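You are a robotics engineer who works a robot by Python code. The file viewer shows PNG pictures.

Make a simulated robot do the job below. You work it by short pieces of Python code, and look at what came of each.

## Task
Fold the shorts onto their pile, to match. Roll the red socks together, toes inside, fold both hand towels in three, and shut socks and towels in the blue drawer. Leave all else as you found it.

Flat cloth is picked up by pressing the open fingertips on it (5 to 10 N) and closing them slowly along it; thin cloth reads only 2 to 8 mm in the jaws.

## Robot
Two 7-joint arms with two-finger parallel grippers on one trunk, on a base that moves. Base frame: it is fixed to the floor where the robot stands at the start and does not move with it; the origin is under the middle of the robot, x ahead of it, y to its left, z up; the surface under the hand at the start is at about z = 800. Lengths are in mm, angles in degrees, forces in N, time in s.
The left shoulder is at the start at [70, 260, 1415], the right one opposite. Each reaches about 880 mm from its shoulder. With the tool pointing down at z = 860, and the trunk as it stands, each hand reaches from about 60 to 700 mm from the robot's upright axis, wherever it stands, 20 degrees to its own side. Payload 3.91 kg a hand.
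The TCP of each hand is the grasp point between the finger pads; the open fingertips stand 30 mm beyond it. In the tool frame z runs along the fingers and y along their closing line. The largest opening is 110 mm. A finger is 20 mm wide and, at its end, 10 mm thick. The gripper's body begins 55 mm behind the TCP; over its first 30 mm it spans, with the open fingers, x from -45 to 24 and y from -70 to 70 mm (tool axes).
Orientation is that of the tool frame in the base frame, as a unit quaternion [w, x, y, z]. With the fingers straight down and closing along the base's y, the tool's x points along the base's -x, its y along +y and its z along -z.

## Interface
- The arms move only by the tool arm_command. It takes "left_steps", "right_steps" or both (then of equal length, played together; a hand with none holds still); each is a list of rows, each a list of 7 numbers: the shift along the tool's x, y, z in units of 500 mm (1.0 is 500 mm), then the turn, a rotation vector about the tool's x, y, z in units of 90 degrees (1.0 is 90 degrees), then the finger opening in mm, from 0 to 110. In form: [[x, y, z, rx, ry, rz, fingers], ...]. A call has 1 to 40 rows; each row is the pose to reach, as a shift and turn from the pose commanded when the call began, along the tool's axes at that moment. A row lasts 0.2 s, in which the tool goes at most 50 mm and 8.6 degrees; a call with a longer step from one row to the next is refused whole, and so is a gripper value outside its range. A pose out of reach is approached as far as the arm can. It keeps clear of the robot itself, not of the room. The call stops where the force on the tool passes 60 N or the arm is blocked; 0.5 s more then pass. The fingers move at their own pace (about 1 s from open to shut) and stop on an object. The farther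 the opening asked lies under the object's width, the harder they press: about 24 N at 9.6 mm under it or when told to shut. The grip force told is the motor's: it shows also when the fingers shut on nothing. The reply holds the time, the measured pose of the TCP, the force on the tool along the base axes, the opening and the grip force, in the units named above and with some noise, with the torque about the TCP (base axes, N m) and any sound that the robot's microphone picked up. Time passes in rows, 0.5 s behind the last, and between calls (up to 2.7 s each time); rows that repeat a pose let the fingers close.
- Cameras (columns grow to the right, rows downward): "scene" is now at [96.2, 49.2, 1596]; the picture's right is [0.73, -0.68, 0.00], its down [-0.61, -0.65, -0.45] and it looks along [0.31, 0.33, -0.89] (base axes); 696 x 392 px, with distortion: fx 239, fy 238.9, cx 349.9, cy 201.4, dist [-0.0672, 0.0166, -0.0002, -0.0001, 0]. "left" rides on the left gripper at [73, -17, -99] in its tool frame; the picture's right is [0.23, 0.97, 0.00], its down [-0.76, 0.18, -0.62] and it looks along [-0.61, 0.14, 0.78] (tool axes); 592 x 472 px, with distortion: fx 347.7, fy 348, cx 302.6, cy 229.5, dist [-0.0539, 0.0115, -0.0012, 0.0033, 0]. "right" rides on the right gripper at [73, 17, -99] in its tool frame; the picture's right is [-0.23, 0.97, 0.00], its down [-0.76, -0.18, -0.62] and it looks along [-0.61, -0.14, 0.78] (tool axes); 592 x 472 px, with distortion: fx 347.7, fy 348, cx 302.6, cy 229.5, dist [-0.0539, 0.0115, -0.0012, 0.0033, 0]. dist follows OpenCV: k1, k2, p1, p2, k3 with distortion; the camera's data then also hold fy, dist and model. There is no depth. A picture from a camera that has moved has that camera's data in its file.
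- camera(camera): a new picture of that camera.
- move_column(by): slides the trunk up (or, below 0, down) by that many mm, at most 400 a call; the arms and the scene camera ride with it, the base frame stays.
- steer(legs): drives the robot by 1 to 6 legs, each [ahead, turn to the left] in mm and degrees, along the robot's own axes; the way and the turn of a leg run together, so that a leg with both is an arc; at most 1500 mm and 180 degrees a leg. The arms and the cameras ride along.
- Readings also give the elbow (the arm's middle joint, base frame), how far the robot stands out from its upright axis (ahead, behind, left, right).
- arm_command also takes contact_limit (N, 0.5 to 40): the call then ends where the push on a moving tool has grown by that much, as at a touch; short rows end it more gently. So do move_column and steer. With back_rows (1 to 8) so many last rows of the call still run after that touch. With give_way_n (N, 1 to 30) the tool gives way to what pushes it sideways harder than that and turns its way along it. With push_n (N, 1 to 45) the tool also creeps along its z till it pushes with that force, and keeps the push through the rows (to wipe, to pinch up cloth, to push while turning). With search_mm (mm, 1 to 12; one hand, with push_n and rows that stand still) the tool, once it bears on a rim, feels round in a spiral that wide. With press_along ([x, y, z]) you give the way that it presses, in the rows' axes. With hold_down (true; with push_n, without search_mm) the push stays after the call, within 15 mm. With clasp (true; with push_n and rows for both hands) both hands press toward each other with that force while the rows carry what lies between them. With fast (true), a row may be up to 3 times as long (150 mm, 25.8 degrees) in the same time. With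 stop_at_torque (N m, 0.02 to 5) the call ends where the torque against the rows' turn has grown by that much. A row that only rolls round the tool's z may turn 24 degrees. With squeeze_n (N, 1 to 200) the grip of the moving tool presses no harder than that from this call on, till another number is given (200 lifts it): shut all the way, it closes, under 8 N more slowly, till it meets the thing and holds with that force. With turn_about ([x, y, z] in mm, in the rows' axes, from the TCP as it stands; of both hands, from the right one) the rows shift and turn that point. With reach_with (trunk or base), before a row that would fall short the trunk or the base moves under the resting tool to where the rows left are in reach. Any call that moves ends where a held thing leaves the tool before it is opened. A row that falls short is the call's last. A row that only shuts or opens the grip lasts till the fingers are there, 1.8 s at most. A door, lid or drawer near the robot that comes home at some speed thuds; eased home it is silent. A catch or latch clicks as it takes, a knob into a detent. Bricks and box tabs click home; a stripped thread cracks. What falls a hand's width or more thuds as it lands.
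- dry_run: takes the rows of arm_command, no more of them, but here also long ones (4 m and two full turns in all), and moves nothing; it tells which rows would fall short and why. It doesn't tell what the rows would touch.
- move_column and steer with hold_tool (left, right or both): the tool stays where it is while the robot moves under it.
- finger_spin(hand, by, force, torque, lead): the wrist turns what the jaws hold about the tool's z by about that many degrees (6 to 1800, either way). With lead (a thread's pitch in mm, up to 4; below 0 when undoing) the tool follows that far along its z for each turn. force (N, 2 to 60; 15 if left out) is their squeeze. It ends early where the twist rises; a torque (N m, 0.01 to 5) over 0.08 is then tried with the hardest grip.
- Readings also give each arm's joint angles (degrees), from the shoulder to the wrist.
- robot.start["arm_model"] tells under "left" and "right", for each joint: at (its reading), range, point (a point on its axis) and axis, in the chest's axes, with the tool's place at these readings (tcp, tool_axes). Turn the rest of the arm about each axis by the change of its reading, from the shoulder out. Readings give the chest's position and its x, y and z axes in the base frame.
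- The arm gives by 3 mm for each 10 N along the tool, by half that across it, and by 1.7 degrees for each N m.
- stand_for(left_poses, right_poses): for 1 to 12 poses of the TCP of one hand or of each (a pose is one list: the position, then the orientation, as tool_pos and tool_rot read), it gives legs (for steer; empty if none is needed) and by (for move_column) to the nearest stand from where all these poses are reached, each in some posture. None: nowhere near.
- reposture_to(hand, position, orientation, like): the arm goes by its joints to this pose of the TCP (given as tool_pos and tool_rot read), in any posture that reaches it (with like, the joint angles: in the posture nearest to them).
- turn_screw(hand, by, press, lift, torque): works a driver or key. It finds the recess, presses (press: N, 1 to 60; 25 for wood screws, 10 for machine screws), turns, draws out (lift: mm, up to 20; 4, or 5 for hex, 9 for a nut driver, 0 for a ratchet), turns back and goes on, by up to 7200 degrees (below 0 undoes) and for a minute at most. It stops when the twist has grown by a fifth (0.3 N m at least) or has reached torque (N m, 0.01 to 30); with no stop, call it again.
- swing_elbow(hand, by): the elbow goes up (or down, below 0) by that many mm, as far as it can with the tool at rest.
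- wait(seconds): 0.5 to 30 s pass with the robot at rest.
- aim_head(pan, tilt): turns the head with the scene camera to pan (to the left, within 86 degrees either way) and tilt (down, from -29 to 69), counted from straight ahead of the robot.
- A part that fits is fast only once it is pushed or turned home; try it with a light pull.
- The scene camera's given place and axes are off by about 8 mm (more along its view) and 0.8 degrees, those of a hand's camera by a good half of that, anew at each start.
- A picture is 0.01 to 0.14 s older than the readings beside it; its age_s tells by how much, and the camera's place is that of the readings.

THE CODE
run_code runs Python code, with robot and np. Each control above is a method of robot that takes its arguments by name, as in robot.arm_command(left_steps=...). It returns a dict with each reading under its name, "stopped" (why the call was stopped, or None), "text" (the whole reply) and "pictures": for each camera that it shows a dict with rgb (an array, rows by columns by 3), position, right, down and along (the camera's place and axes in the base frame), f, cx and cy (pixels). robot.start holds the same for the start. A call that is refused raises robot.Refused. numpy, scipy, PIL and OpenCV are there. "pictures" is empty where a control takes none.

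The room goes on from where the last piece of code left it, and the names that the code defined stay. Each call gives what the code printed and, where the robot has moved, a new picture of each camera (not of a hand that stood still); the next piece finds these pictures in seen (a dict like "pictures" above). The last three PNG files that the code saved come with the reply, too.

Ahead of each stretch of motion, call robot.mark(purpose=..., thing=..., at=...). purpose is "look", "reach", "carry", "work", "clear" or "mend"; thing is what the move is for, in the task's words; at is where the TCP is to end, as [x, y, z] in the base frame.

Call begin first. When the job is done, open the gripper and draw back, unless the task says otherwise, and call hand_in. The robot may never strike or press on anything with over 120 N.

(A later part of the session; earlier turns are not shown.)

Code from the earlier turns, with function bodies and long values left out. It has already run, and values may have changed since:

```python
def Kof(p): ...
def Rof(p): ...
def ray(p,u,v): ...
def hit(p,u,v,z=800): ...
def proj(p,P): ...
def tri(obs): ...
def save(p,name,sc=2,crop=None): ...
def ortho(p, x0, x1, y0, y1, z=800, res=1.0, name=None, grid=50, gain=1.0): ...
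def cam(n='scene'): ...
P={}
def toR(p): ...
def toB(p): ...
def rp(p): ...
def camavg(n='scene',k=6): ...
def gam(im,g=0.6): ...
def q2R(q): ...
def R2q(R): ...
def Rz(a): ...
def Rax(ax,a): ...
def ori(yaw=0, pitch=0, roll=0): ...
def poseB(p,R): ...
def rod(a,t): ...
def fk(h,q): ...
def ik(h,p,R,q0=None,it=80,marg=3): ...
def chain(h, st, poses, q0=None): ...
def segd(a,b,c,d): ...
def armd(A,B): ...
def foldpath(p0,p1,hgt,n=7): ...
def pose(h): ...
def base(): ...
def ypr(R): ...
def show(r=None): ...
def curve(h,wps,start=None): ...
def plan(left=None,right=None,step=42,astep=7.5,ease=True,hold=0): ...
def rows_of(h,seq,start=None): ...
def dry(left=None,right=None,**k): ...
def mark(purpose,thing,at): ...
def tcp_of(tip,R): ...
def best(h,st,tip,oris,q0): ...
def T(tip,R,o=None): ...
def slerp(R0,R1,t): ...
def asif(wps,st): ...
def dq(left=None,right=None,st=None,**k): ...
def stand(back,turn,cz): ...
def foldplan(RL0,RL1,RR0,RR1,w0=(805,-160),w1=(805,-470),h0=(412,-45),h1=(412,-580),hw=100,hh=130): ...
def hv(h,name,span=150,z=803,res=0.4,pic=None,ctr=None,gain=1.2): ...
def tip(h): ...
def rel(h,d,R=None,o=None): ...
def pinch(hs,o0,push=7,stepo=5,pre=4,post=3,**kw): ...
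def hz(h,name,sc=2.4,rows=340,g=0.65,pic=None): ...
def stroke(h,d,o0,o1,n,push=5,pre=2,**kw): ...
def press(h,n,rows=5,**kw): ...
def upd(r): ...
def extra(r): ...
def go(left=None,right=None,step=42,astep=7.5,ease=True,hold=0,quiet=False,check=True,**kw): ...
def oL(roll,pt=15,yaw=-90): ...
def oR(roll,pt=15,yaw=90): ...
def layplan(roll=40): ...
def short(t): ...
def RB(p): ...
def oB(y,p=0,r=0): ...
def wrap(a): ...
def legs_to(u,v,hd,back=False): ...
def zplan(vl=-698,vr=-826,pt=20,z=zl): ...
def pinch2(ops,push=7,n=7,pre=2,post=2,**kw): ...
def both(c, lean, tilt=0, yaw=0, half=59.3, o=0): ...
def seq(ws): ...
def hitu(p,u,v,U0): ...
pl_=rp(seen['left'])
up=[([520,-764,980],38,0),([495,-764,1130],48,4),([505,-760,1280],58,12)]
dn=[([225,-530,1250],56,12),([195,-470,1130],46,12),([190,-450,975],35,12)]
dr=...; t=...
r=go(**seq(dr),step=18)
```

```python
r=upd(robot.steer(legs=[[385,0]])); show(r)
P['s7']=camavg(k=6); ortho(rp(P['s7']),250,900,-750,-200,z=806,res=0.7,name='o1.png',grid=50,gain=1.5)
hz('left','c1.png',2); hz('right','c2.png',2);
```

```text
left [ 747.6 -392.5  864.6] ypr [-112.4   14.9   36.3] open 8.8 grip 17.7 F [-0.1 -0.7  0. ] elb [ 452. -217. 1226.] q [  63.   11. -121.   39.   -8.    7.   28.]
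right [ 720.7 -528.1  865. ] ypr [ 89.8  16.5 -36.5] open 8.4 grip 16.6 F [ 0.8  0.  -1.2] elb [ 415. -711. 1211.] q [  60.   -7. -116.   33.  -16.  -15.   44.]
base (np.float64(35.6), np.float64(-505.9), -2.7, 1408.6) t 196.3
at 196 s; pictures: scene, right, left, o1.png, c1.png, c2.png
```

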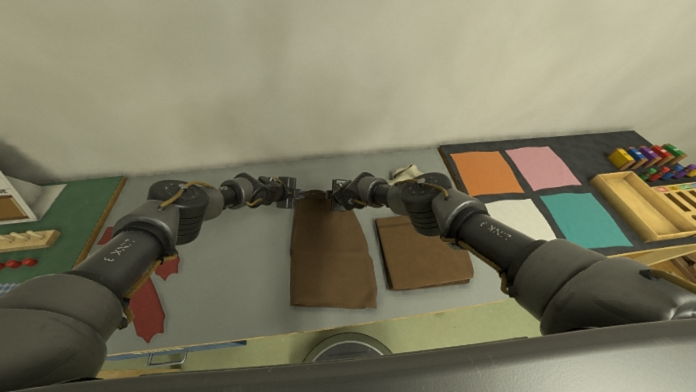

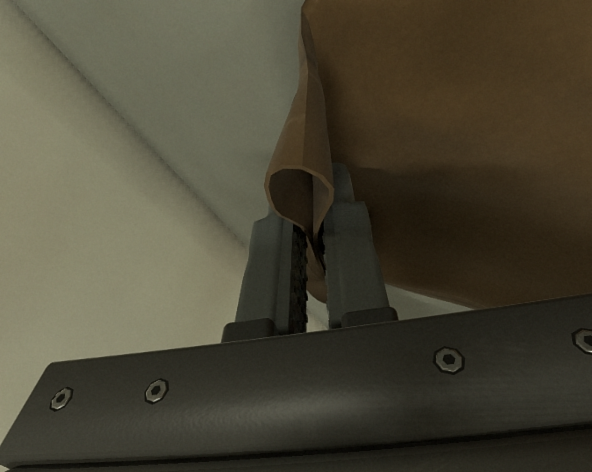

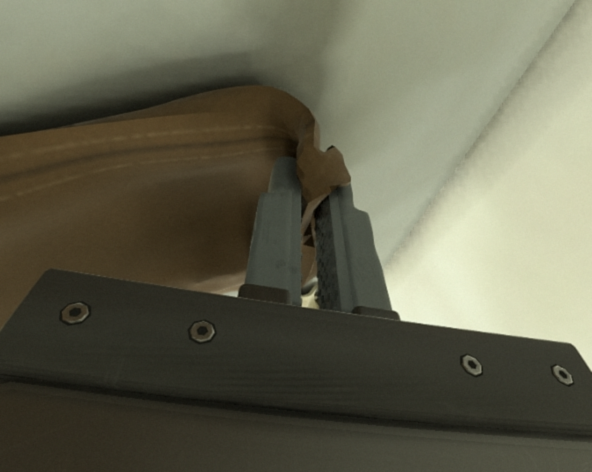

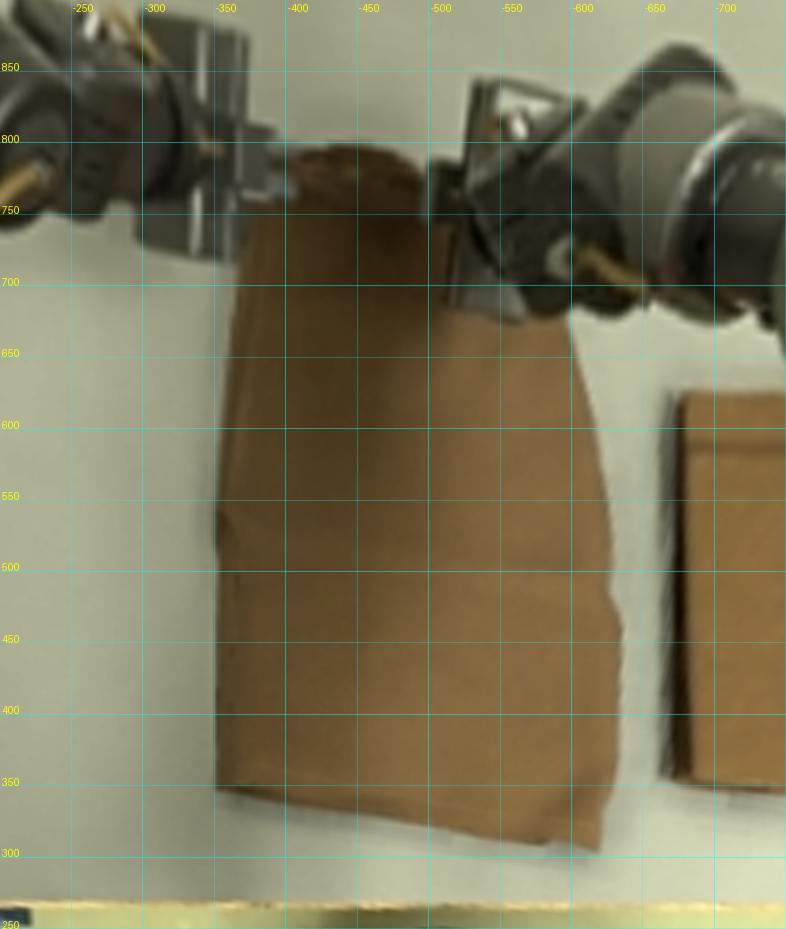

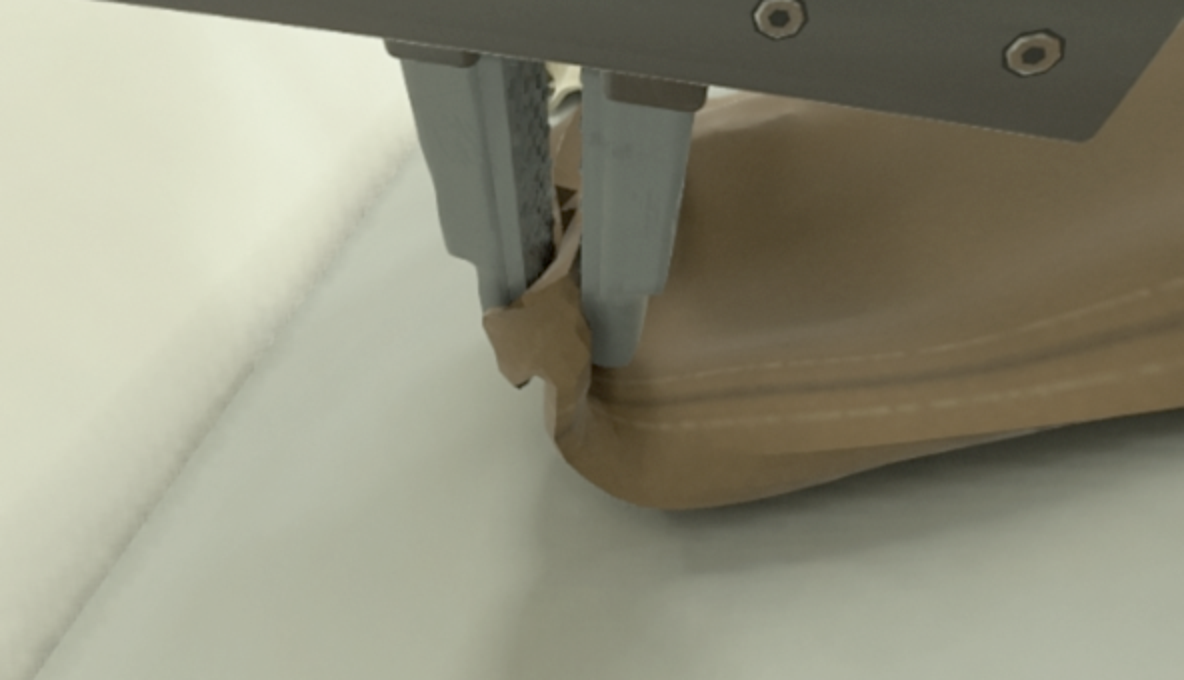

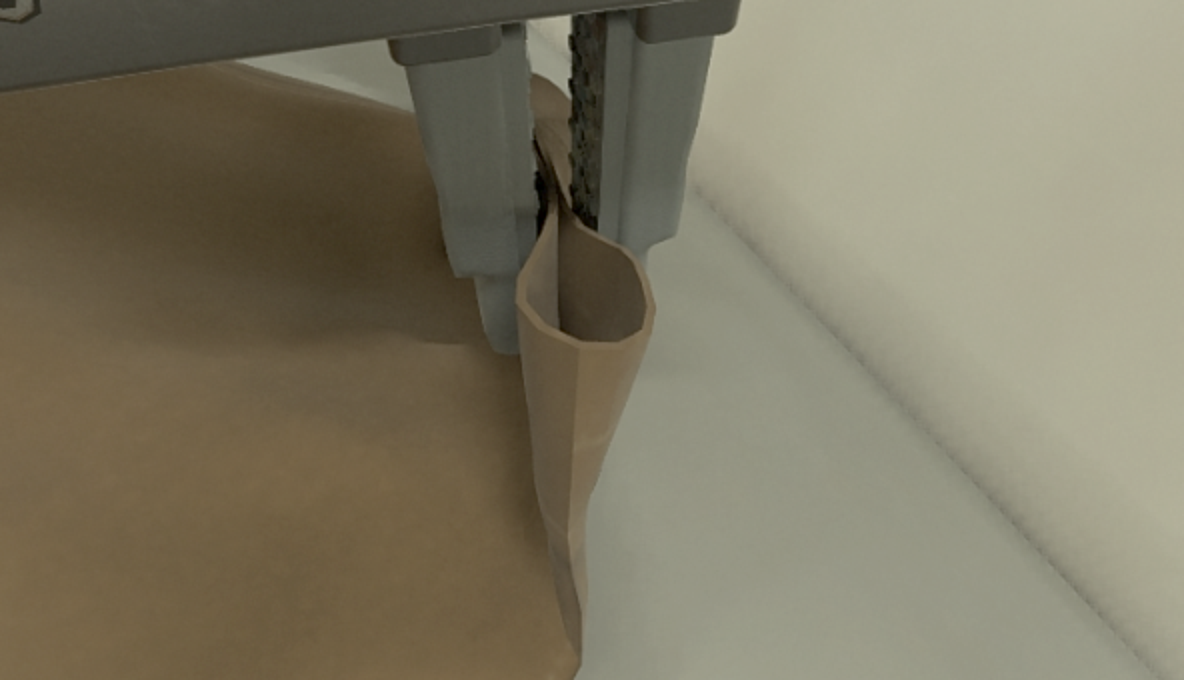

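```python
c=(tip('left')+tip('right'))/2; print(c)
ws=[(c+[4,0,-14],33,0,-12,59.3,0),(c+[14,-2,-6],33,0,-12,59.3,45),(c+[24,-4,4],33,0,-12,59.3,80),(c+[26,-4,45],30,0,-12,62,90),(c+[0,0,85],25,0,-12,70,100)]
t=dq(**seq(ws),step=14); print(t); assert t.startswith('OK')
mark('clear','shorts',c+[0,0,110])
r=go(**seq(ws),step=12,ease=False)
P['s7']=camavg(k=6); ortho(rp(P['s7']),250,900,-750,-200,z=806,res=0.7,name='o1.png',grid=50,gain=1.5)
hz('left','c1.png',2); hz('right','c2.png',2);
```

```text
[ 750.1 -463.1  841.6]
right hand : row 3 (row 3: joint 3 at its end (1 is at the shoulder); short by 7.0 mm and 0.0 degrees) /11
Traceback (most recent call last):
  File "code65", line 4, in <module>
    t=dq(**seq(ws),step=14); print(t); assert t.startswith('OK')
                                              ~~~~~~~~~~~~^^^^^^
AssertionError
at 196 s; pictures: scene
```

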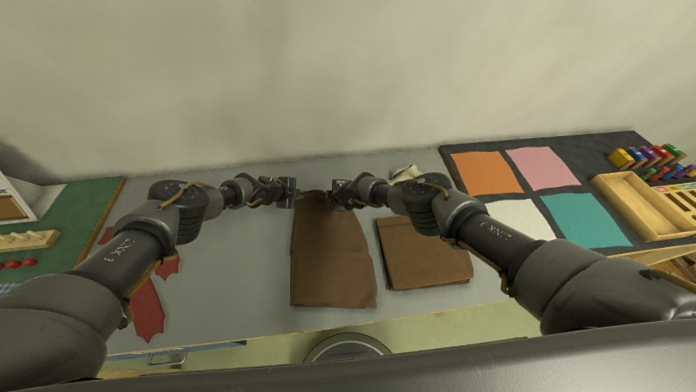

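```python
ws=[(c+[2,0,-10],35,0,-12,59.3,0),(c+[10,-2,-2],35,0,-12,59.3,45),(c+[18,-3,10],35,0,-12,59.3,80),(c+[22,-4,48],33,0,-12,62,90),(c+[0,0,85],27,0,-12,70,100)]
t=dq(**seq(ws),step=14); print(t); assert t.startswith('OK')
mark('clear','shorts',c+[0,0,110])
r=go(**seq(ws),step=12,ease=False)
P['s7']=camavg(k=6); ortho(rp(P['s7']),250,900,-750,-200,z=806,res=0.7,name='o1.png',grid=50,gain=1.5)
hz('left','c1.png',2); hz('right','c2.png',2);
```

```text
OK /10
left [ 752.8 -382.3  952.9] ypr [-110.6   16.    28.4] open 99.6 grip 0.0 F [ 0.1  0.2 -0.1] elb [ 480. -181. 1304.] q [  76.   17. -118.   53.  -23.    8.   32.]
right [ 721.7 -539.1  953. ] ypr [ 87.4  17.5 -28.8] open 100.4 grip 0.0 F [ 0.5 -0.8 -0.9] elb [ 454. -765. 1281.] q [  72.    2. -109.   53.  -33.  -16.   52.]
base (np.float64(35.6), np.float64(-505.9), -2.7, 1408.5) t 199.1
left joints allow a turn about the tool's z of: [220.0, -300.0]
right joints allow a turn about the tool's z of: [230.0, -250.0]
at 199 s; pictures: scene, right, left, o1.png, c1.png, c2.png
```

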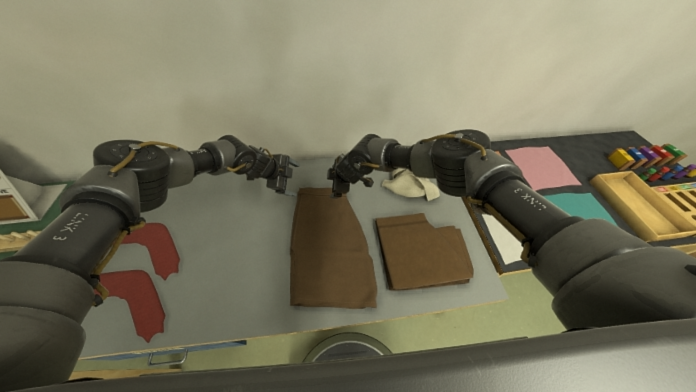

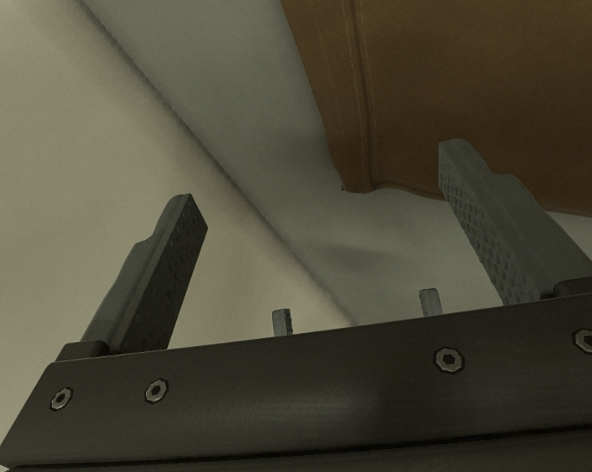

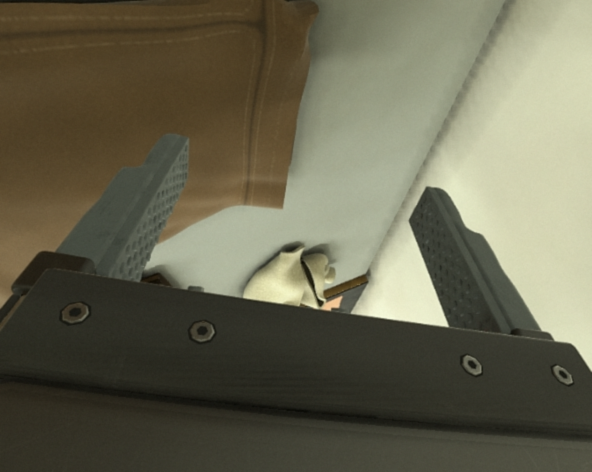

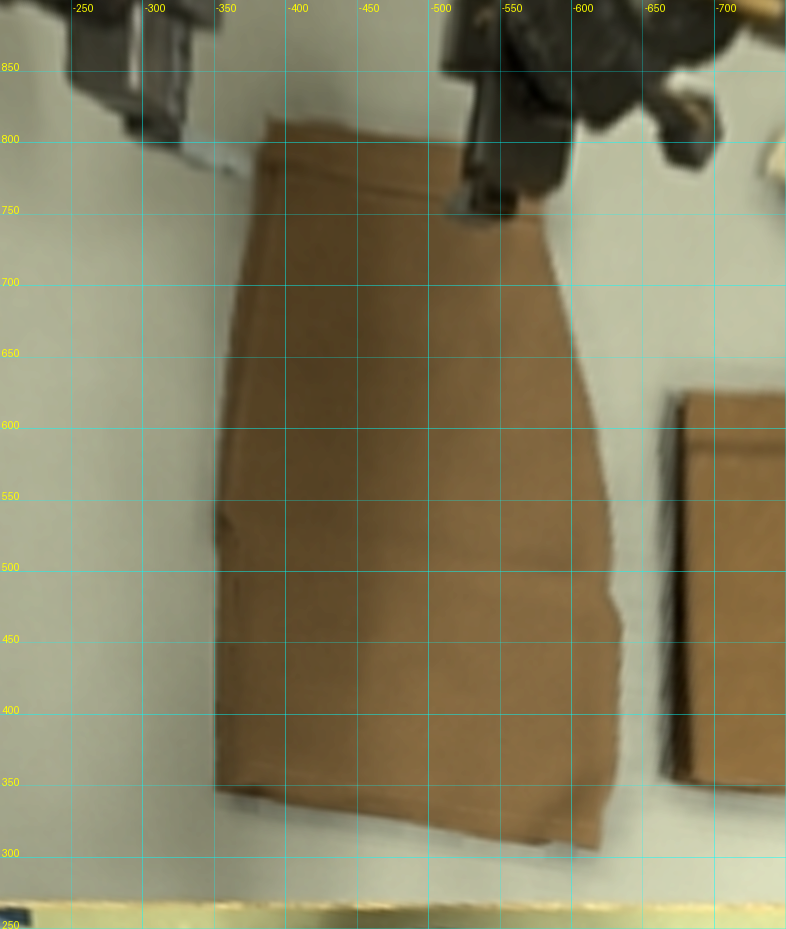

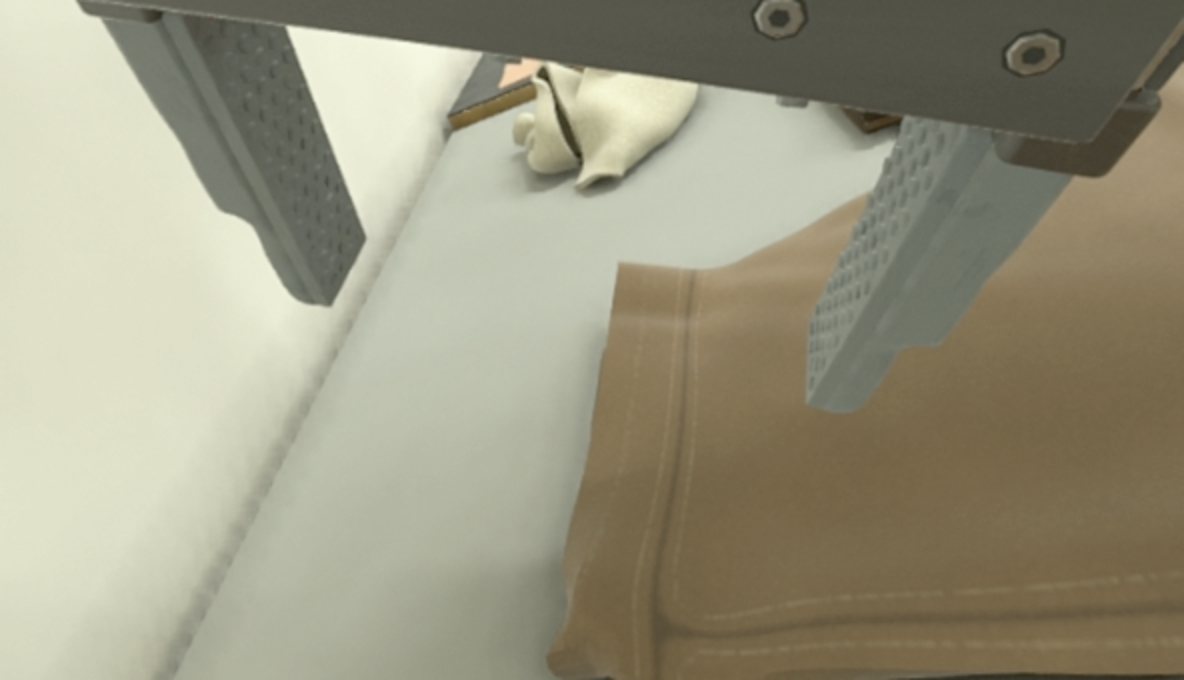

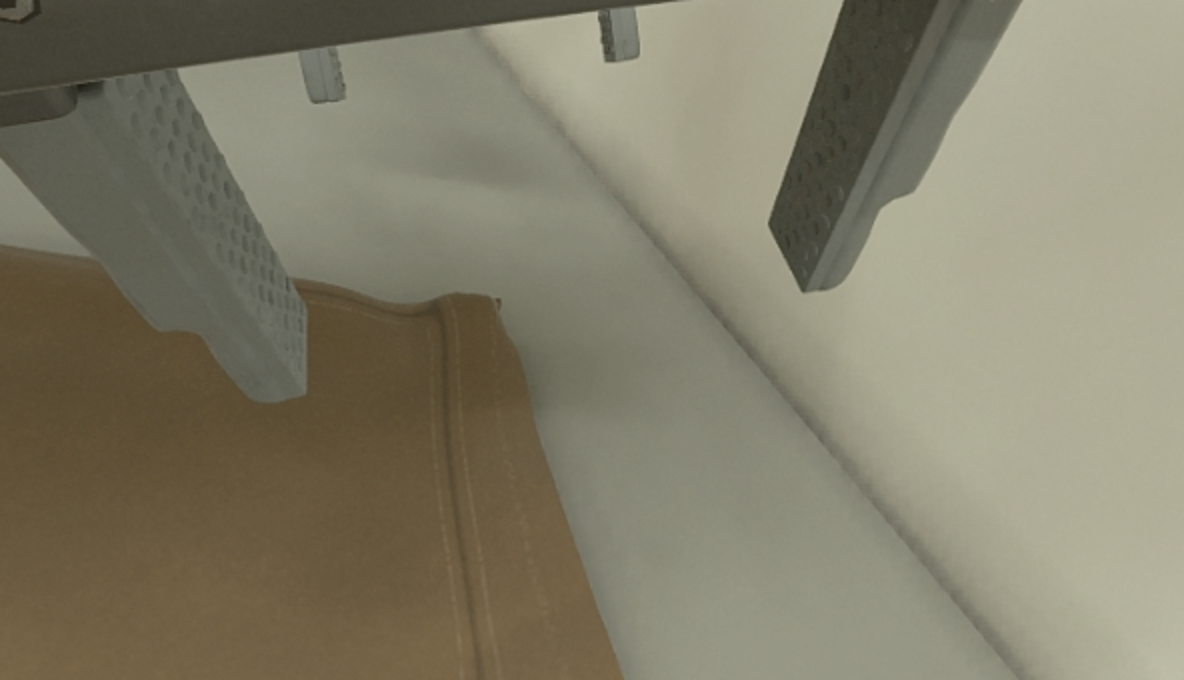

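```python
RLp=Rz(-7.5)@oL(0,10); RRp=Rz(-7.5)@oR(0,10)
Lw=[T([600,-392,875],Rz(-7.5)@oL(10,12),100),T([549,-393,822],RLp,100)]; Rw=[T([575,-565,875],Rz(-7.5)@oR(10,12),100),T([526,-570,822],RRp,100)]
def both2(c,lean,tilt=0,yaw=0,half=89.2,o=0):
    G=Rz(yaw)@Rax([1,0,0],tilt); c=np.array(c,float)
    return T(c+G@[0,half,0],G@oL(lean,10),o),T(c+G@[0,-half,0],G@oR(lean,10),o)
def seq2(ws): 
    z=[both2(*w) for w in ws]; return dict(left=[a for a,b in z],right=[b for a,b in z])
s2_=seq2([([537,-481,806],0,0,-7.5),([540,-481,950],20,0,-7.5),([580,-540,1110],38,0,-4),([640,-802,1110],40),([590,-802,1070],40),([500,-802,1000],40),([420,-802,920],40),([385,-802,858],42)])
print(dq(left=Lw+s2_['left'],right=Rw+s2_['right']))
mark('reach','shorts',Lw[-1][0])
r=go(left=Lw,right=Rw,quiet=True)
r=go(left=[rel('left',[0,0,-18])],right=[rel('right',[0,0,-18])],step=8,ease=False,contact_limit=3,quiet=True); print(tip('left'),tip('right'))
mark('work','shorts',pose('left')[0])
r=pinch2({'left':100,'right':100},push=9,n=10,pre=3,post=3)
hz('left','c1.png',2); hz('right','c2.png',2);
P['s7']=camavg(k=6); ortho(rp(P['s7']),250,900,-750,-200,z=806,res=0.7,name='o1.png',grid=50,gain=1.5);
```

```text
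left hand : row 26, 27, 28, 29, 30, 31 (row 26: the arm would meet the robot's body; short by 34.0 mm and 0.0 degrees) /31
[ 549.  -393.4  806.6] [ 525.3 -569.6  806.7]
left [ 549.1 -389.3  835.5] ypr [-97.5   9.9   0.2] open 8.5 grip 23.5 F [0.3 0.3 9. ] elb [ 463. -196. 1254.] q [  68.   14. -121.   69.  -41.   -2.   52.]
right [ 523.7 -574.7  835.2] ypr [82.9 10.4 -0.1] open 8.2 grip 19.3 F [-1.9  1.1  9.2] elb [ 425. -798. 1221.] q [  62.    7. -109.   65.  -49.  -11.   61.]
base (np.float64(35.6), np.float64(-505.9), -2.7, 1408.9) t 208.1
left_mean force: [0.31, 0.16, 8.45]
right_mean force: [-0.12, 0.35, 8.49]
left joints allow a turn about the tool's z of: [240.0, -250.0]
right joints allow a turn about the tool's z of: [200.0, -260.0]
[array([ 548.6, -394.5,  806. ]), array([ 524.4, -569.3,  805.7])]
at 208 s; pictures: scene, right, left, c1.png, c2.png, o1.png
```

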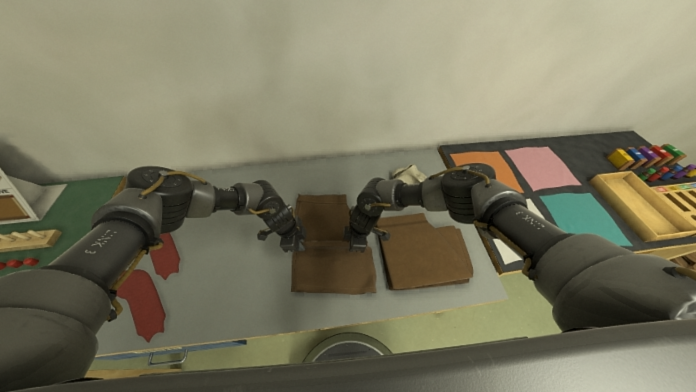

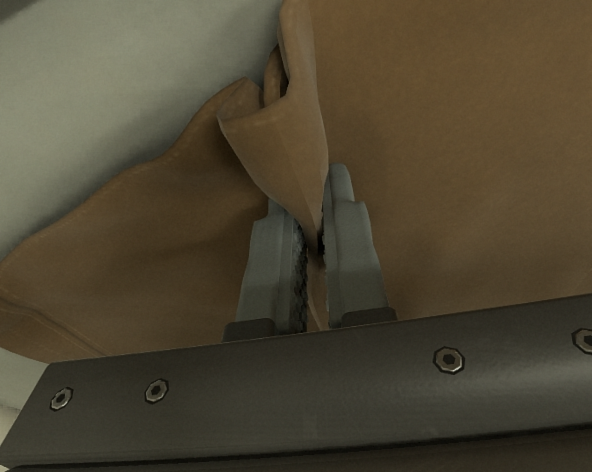

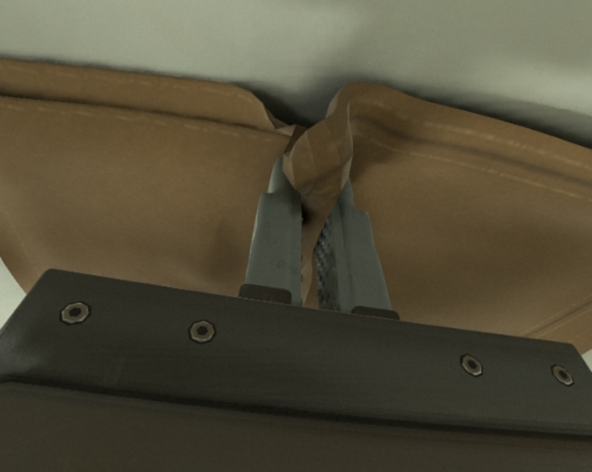

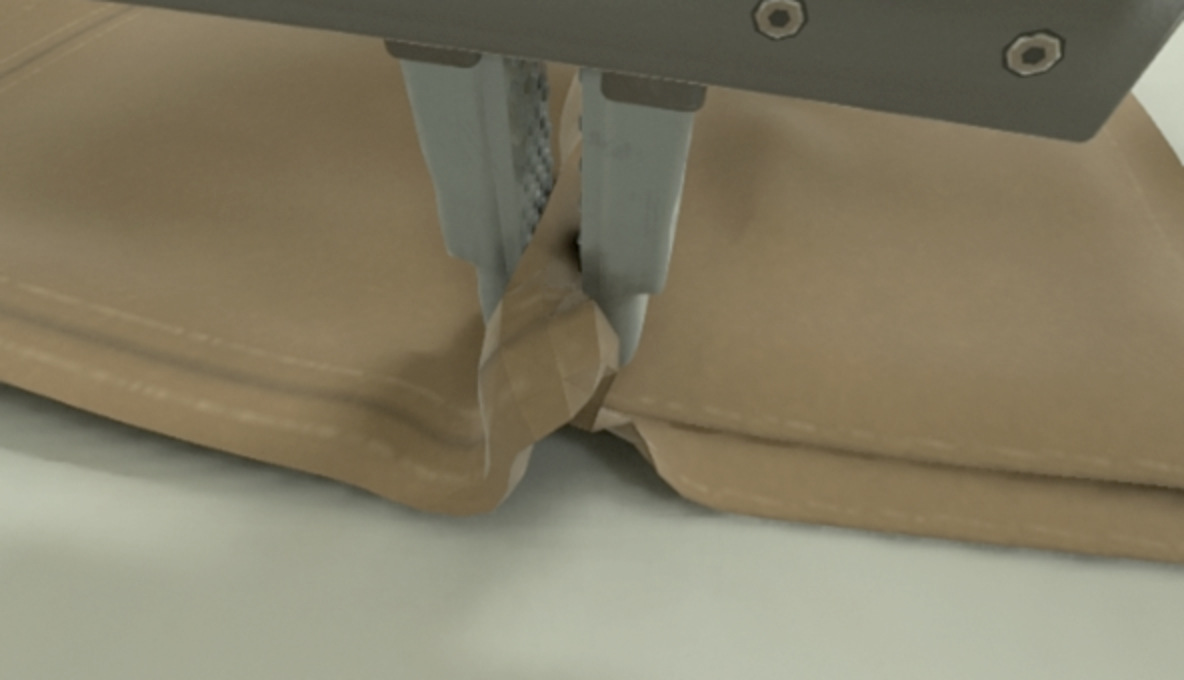

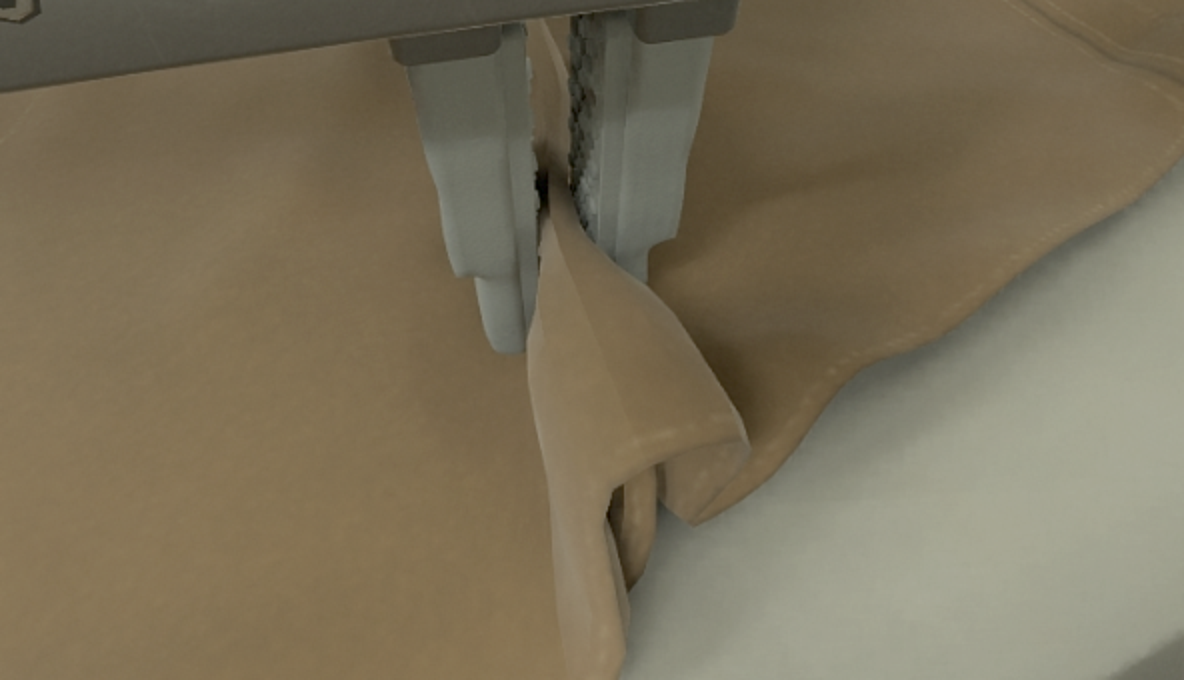

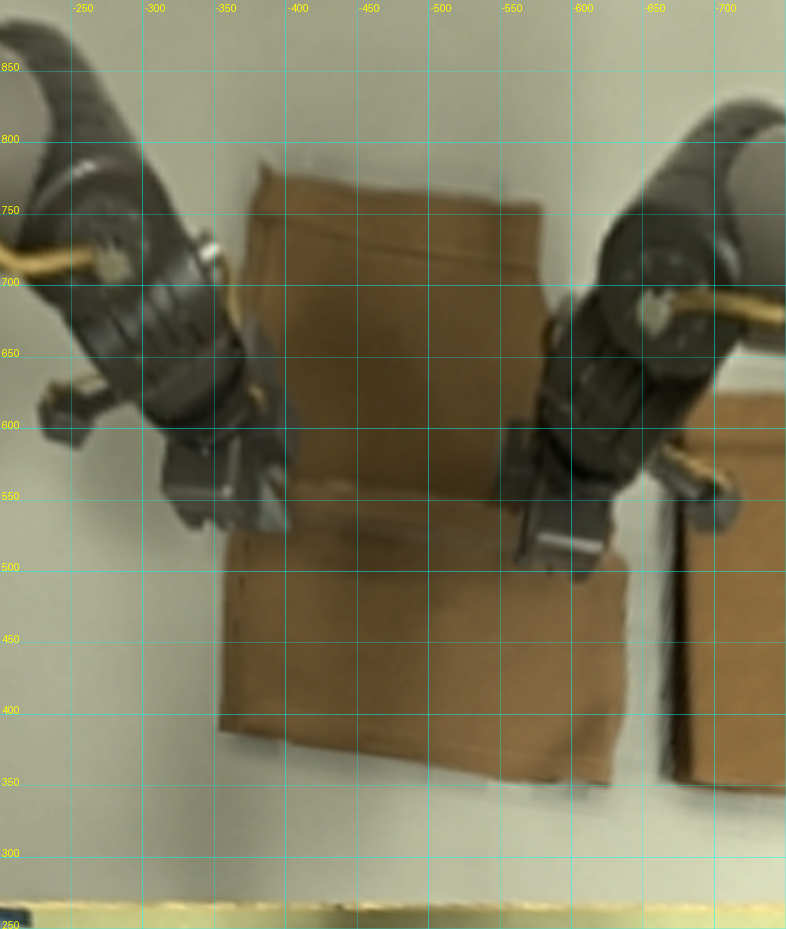

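```python
LD=[([638,-805,1095],40),([612,-805,1055],40),([560,-805,1005],40),([488,-805,935],40),([428,-805,880],42),([389,-805,857],45)]
for st in((-63,-490,-17,1409),(-40,-495,-15,1409),(-20,-498,-20,1409)):
    print(st,short(dq(**seq2(LD),st=st)))
up=[([537,-482,830],0,0,-7.5,88.8),([545,-482,960],20,0,-7.5,88.8),([570,-500,1095],38,0,-4,88.8)]
t=dq(**seq2(up)); print(t); assert t.startswith('OK')
mark('carry','shorts',[389,-805,880])
r=go(**seq2(up),step=26,hold=1)
P['s7']=camavg(k=4); save(gam(P['s7']['rgb'],.7),'c3.png',5,(220,120,460,290))
hz('left','c1.png',2); hz('right','c2.png',2);
```

```text
(-63, -490, -17, 1409) OK
(-40, -495, -15, 1409) OK
(-20, -498, -20, 1409) OK
OK /8
left [ 560.8 -405.3 1114.2] ypr [-100.     7.5   38.2] open 7.6 grip 20.9 F [-0.2 -0.2 -1. ] elb [ 485. -144. 1432.] q [  96.   23. -116.  124.  -59.  -47.   90.]
right [ 548.1 -591.9 1114.2] ypr [ 91.9   7.7 -38.2] open 7.5 grip 17.5 F [ 0.6 -0.8 -1.7] elb [ 472. -823. 1431.] q [  95.   10. -114.  120.  -70.  -45.  106.]
base (np.float64(35.6), np.float64(-505.9), -2.7, 1409.0) t 211.4
left joints allow a turn about the tool's z of: [260.0, -80.0]
right joints allow a turn about the tool's z of: [70.0, -280.0]
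at 215 s; pictures: scene, right, left, c3.png, c1.png, c2.png
```

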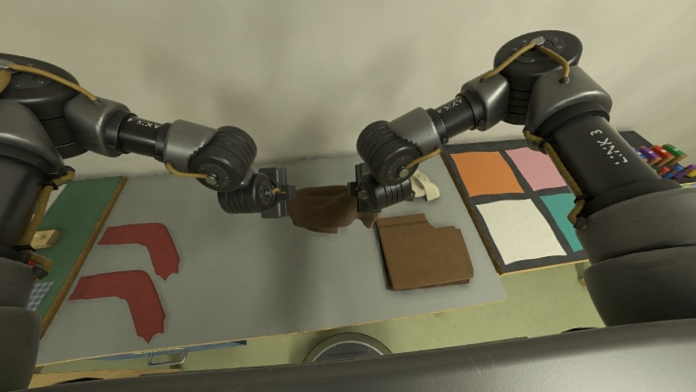

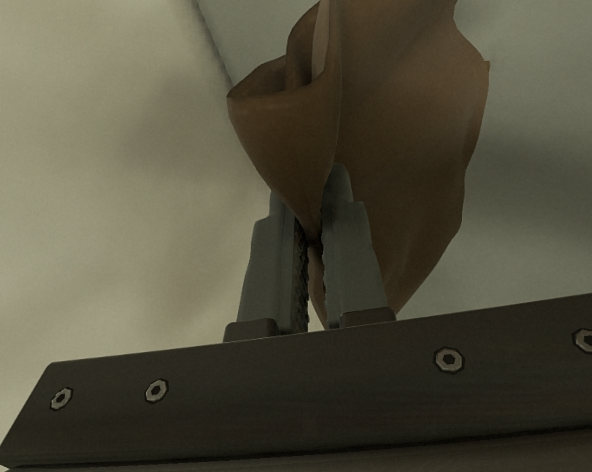

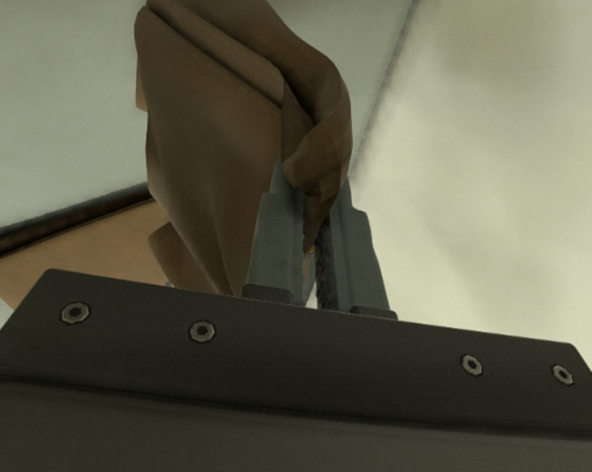

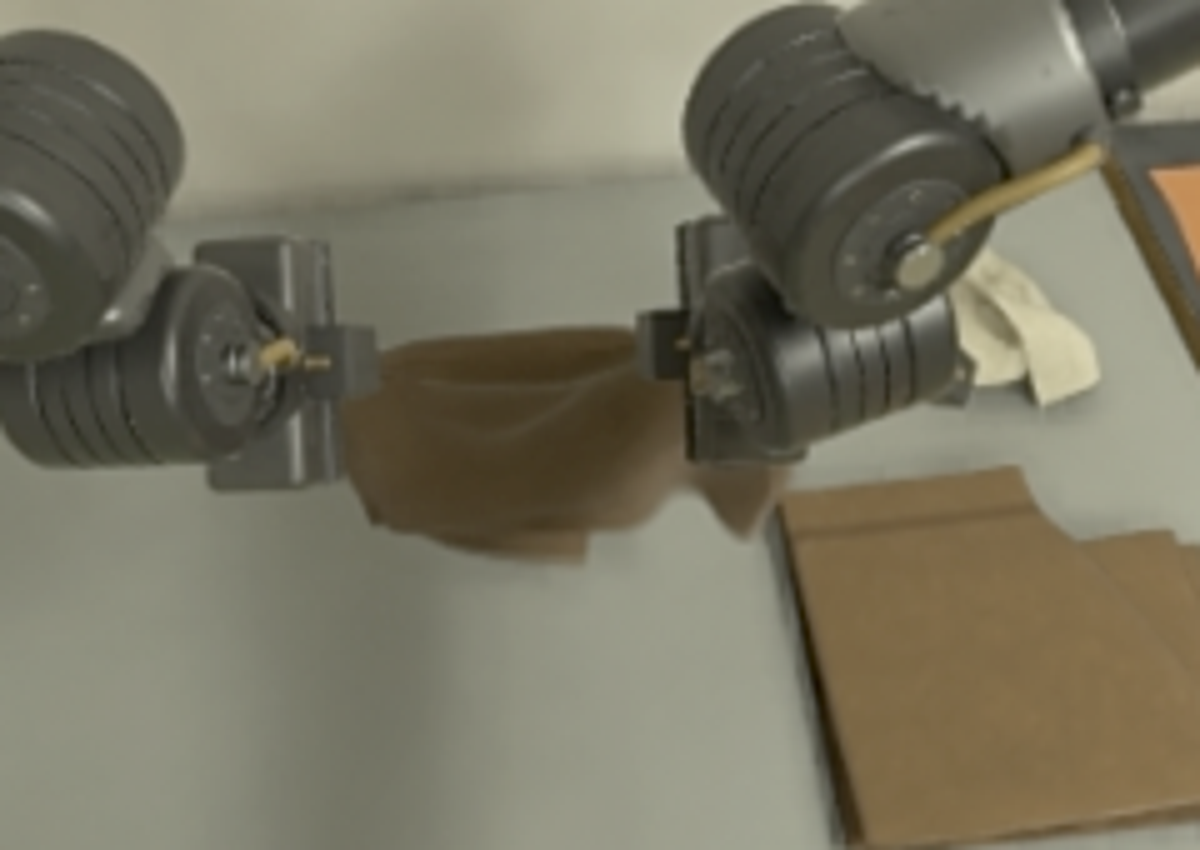

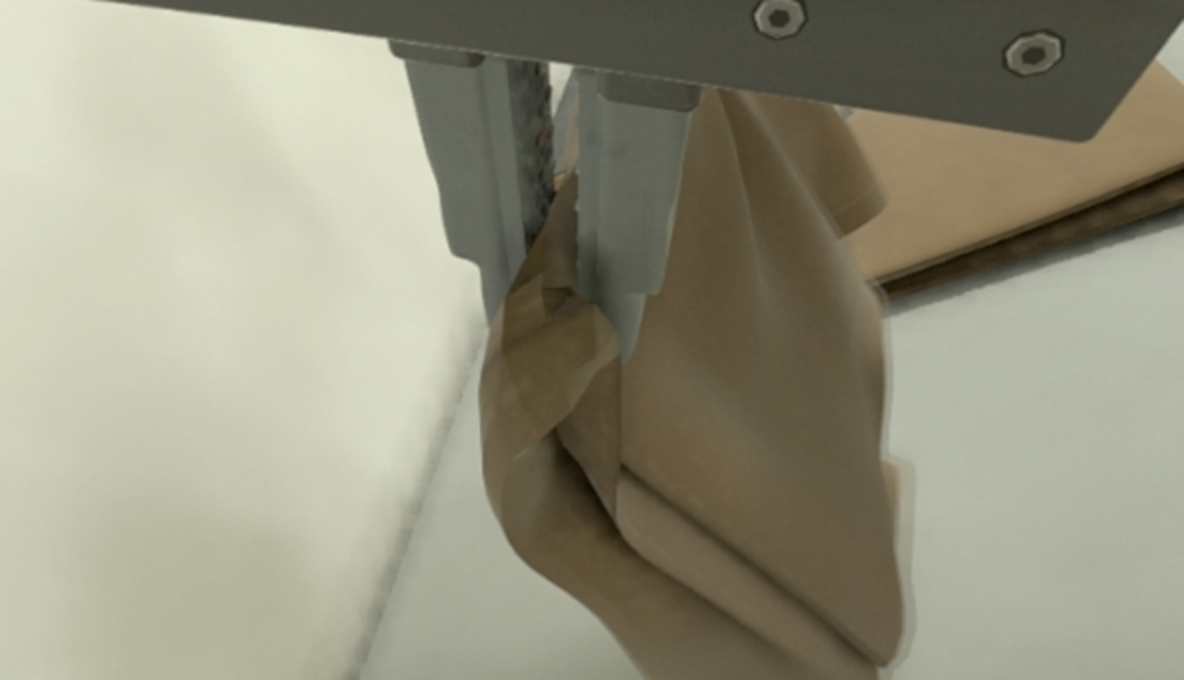

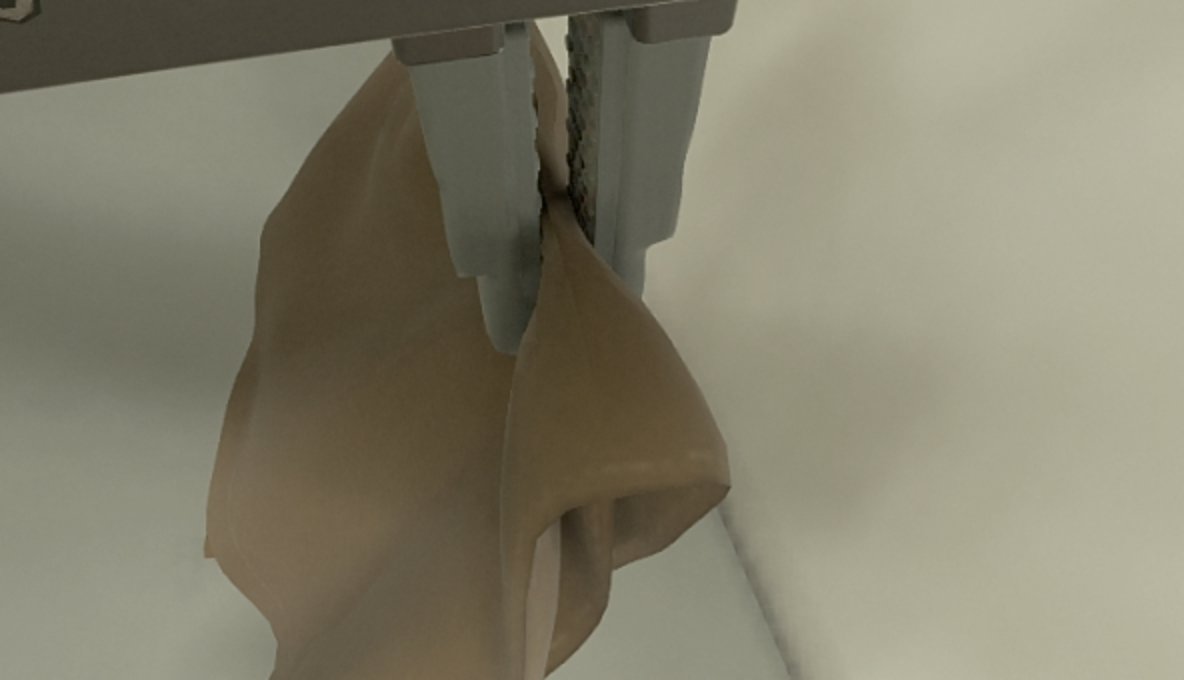

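```python
r=upd(robot.steer(legs=[[-80,-13]])); 
LD=[(c,l,0,0,90.5) for c,l in [([600,-740,1100],40),([636,-805,1095],40)]]
LD2=[(c,l,0,0,90.5) for c,l in [([612,-805,1055],40),([560,-805,1005],40),([488,-805,935],40),([428,-805,882],42),([395,-805,862],45)]]
t=dq(**seq2(LD+LD2)); print(t); assert t.startswith('OK')
r=go(**seq2(LD),step=26,hold=3,quiet=True)
P['s7']=camavg(k=3); save(gam(P['s7']['rgb'],.7),'c3.png',5,(270,120,490,290))
hz('left','c1.png',2); hz('right','c2.png',2);
```

```text
OK /16
['left_mean force: [0.92, -1.94, -0.87]', 'right_mean force: [-0.21, 1.13, -1.84]']
at 224 s; pictures: scene, right, left, c3.png, c1.png, c2.png
```

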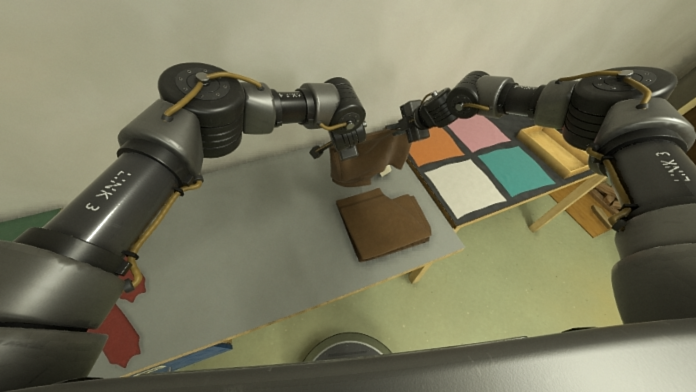

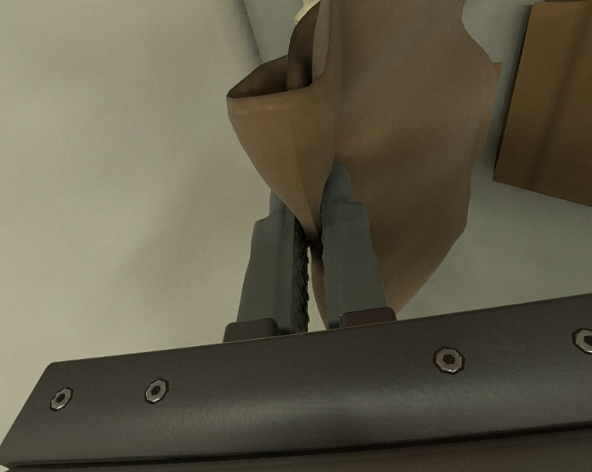

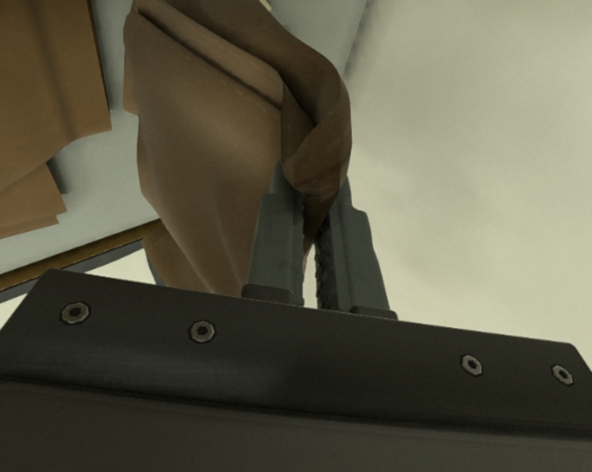

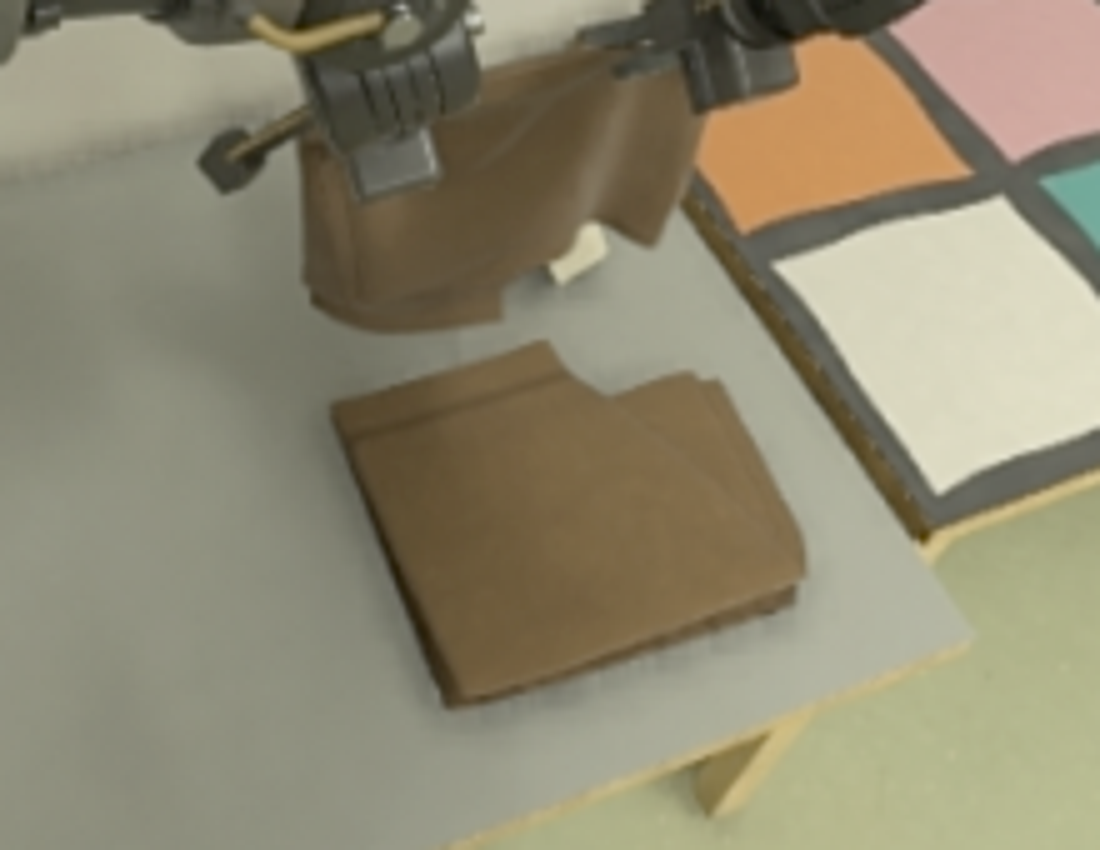

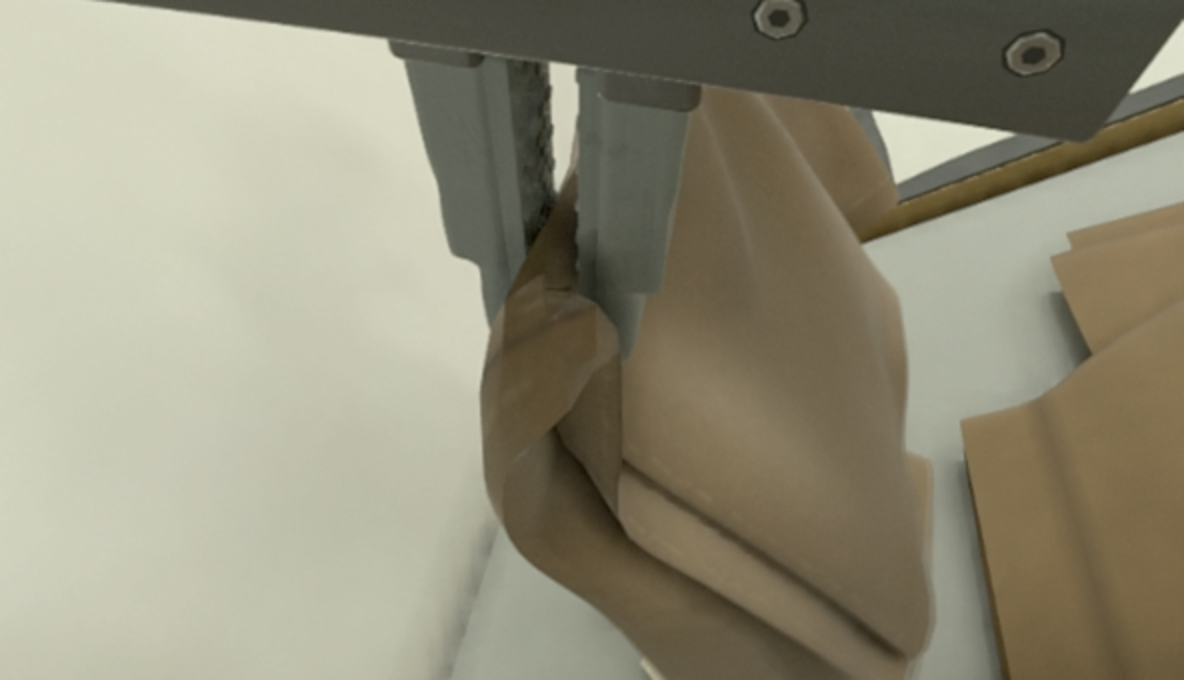

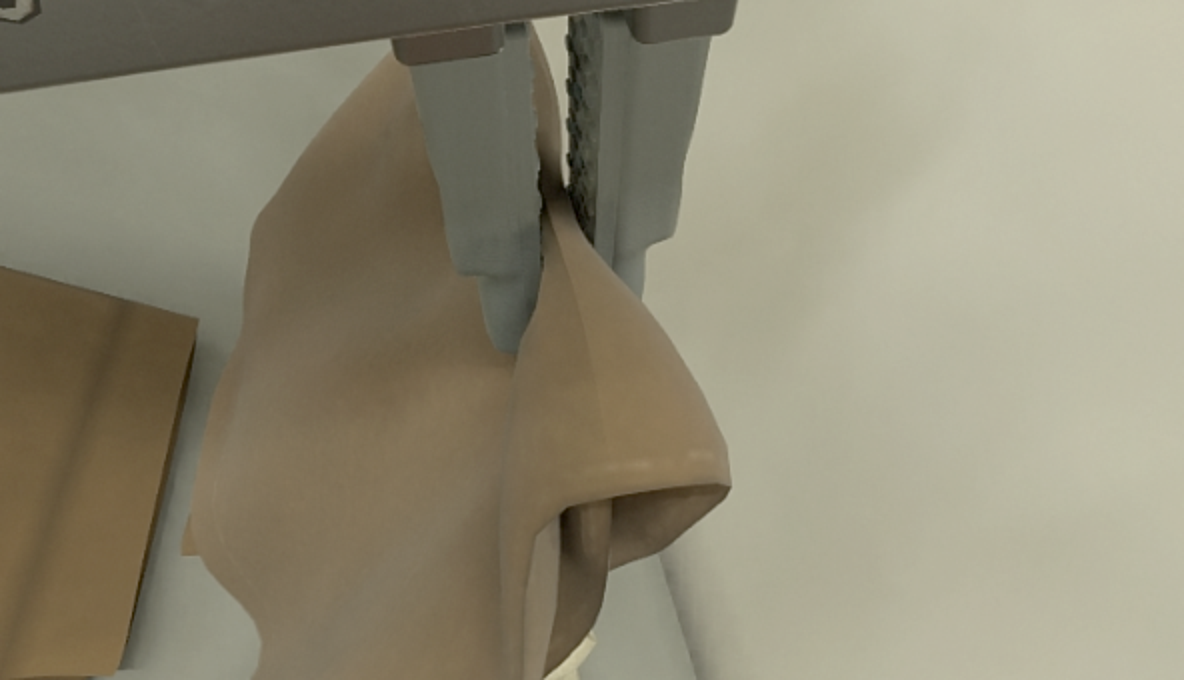

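```python
pl_=rp(camavg('left',3)); pr_=rp(camavg('right',3)); ps=rp(P['s7'])
print('waist corner',tri([(pl_,126,110),(pr_,500,63),(ps,370.2,184)]))
print('hem R corner',tri([(pl_,143,238),(ps,400.8,169.5)]))
print('pile back corners',tri([(pl_,111,129),(ps,379.4,188.3)]),tri([(pr_,493,180),(ps,336.3,201)]))
```

```text
waist corner (array([ 628.9, -828. ,  848.1]), [6.170540051135979, 4.469825370070757, 1.8975291215699956])
hem R corner (array([ 612.4, -948.7,  907.8]), [3.548423888874528, 3.5484238888746806])
pile back corners (array([ 625.5, -874.3,  805.1]), [3.6123550593480354, 3.612355059348086]) (array([ 613.1, -675.4,  823.5]), [0.8297045794106715, 0.8297045794106181])
at 224 s; pictures: none, as the robot has not moved
```

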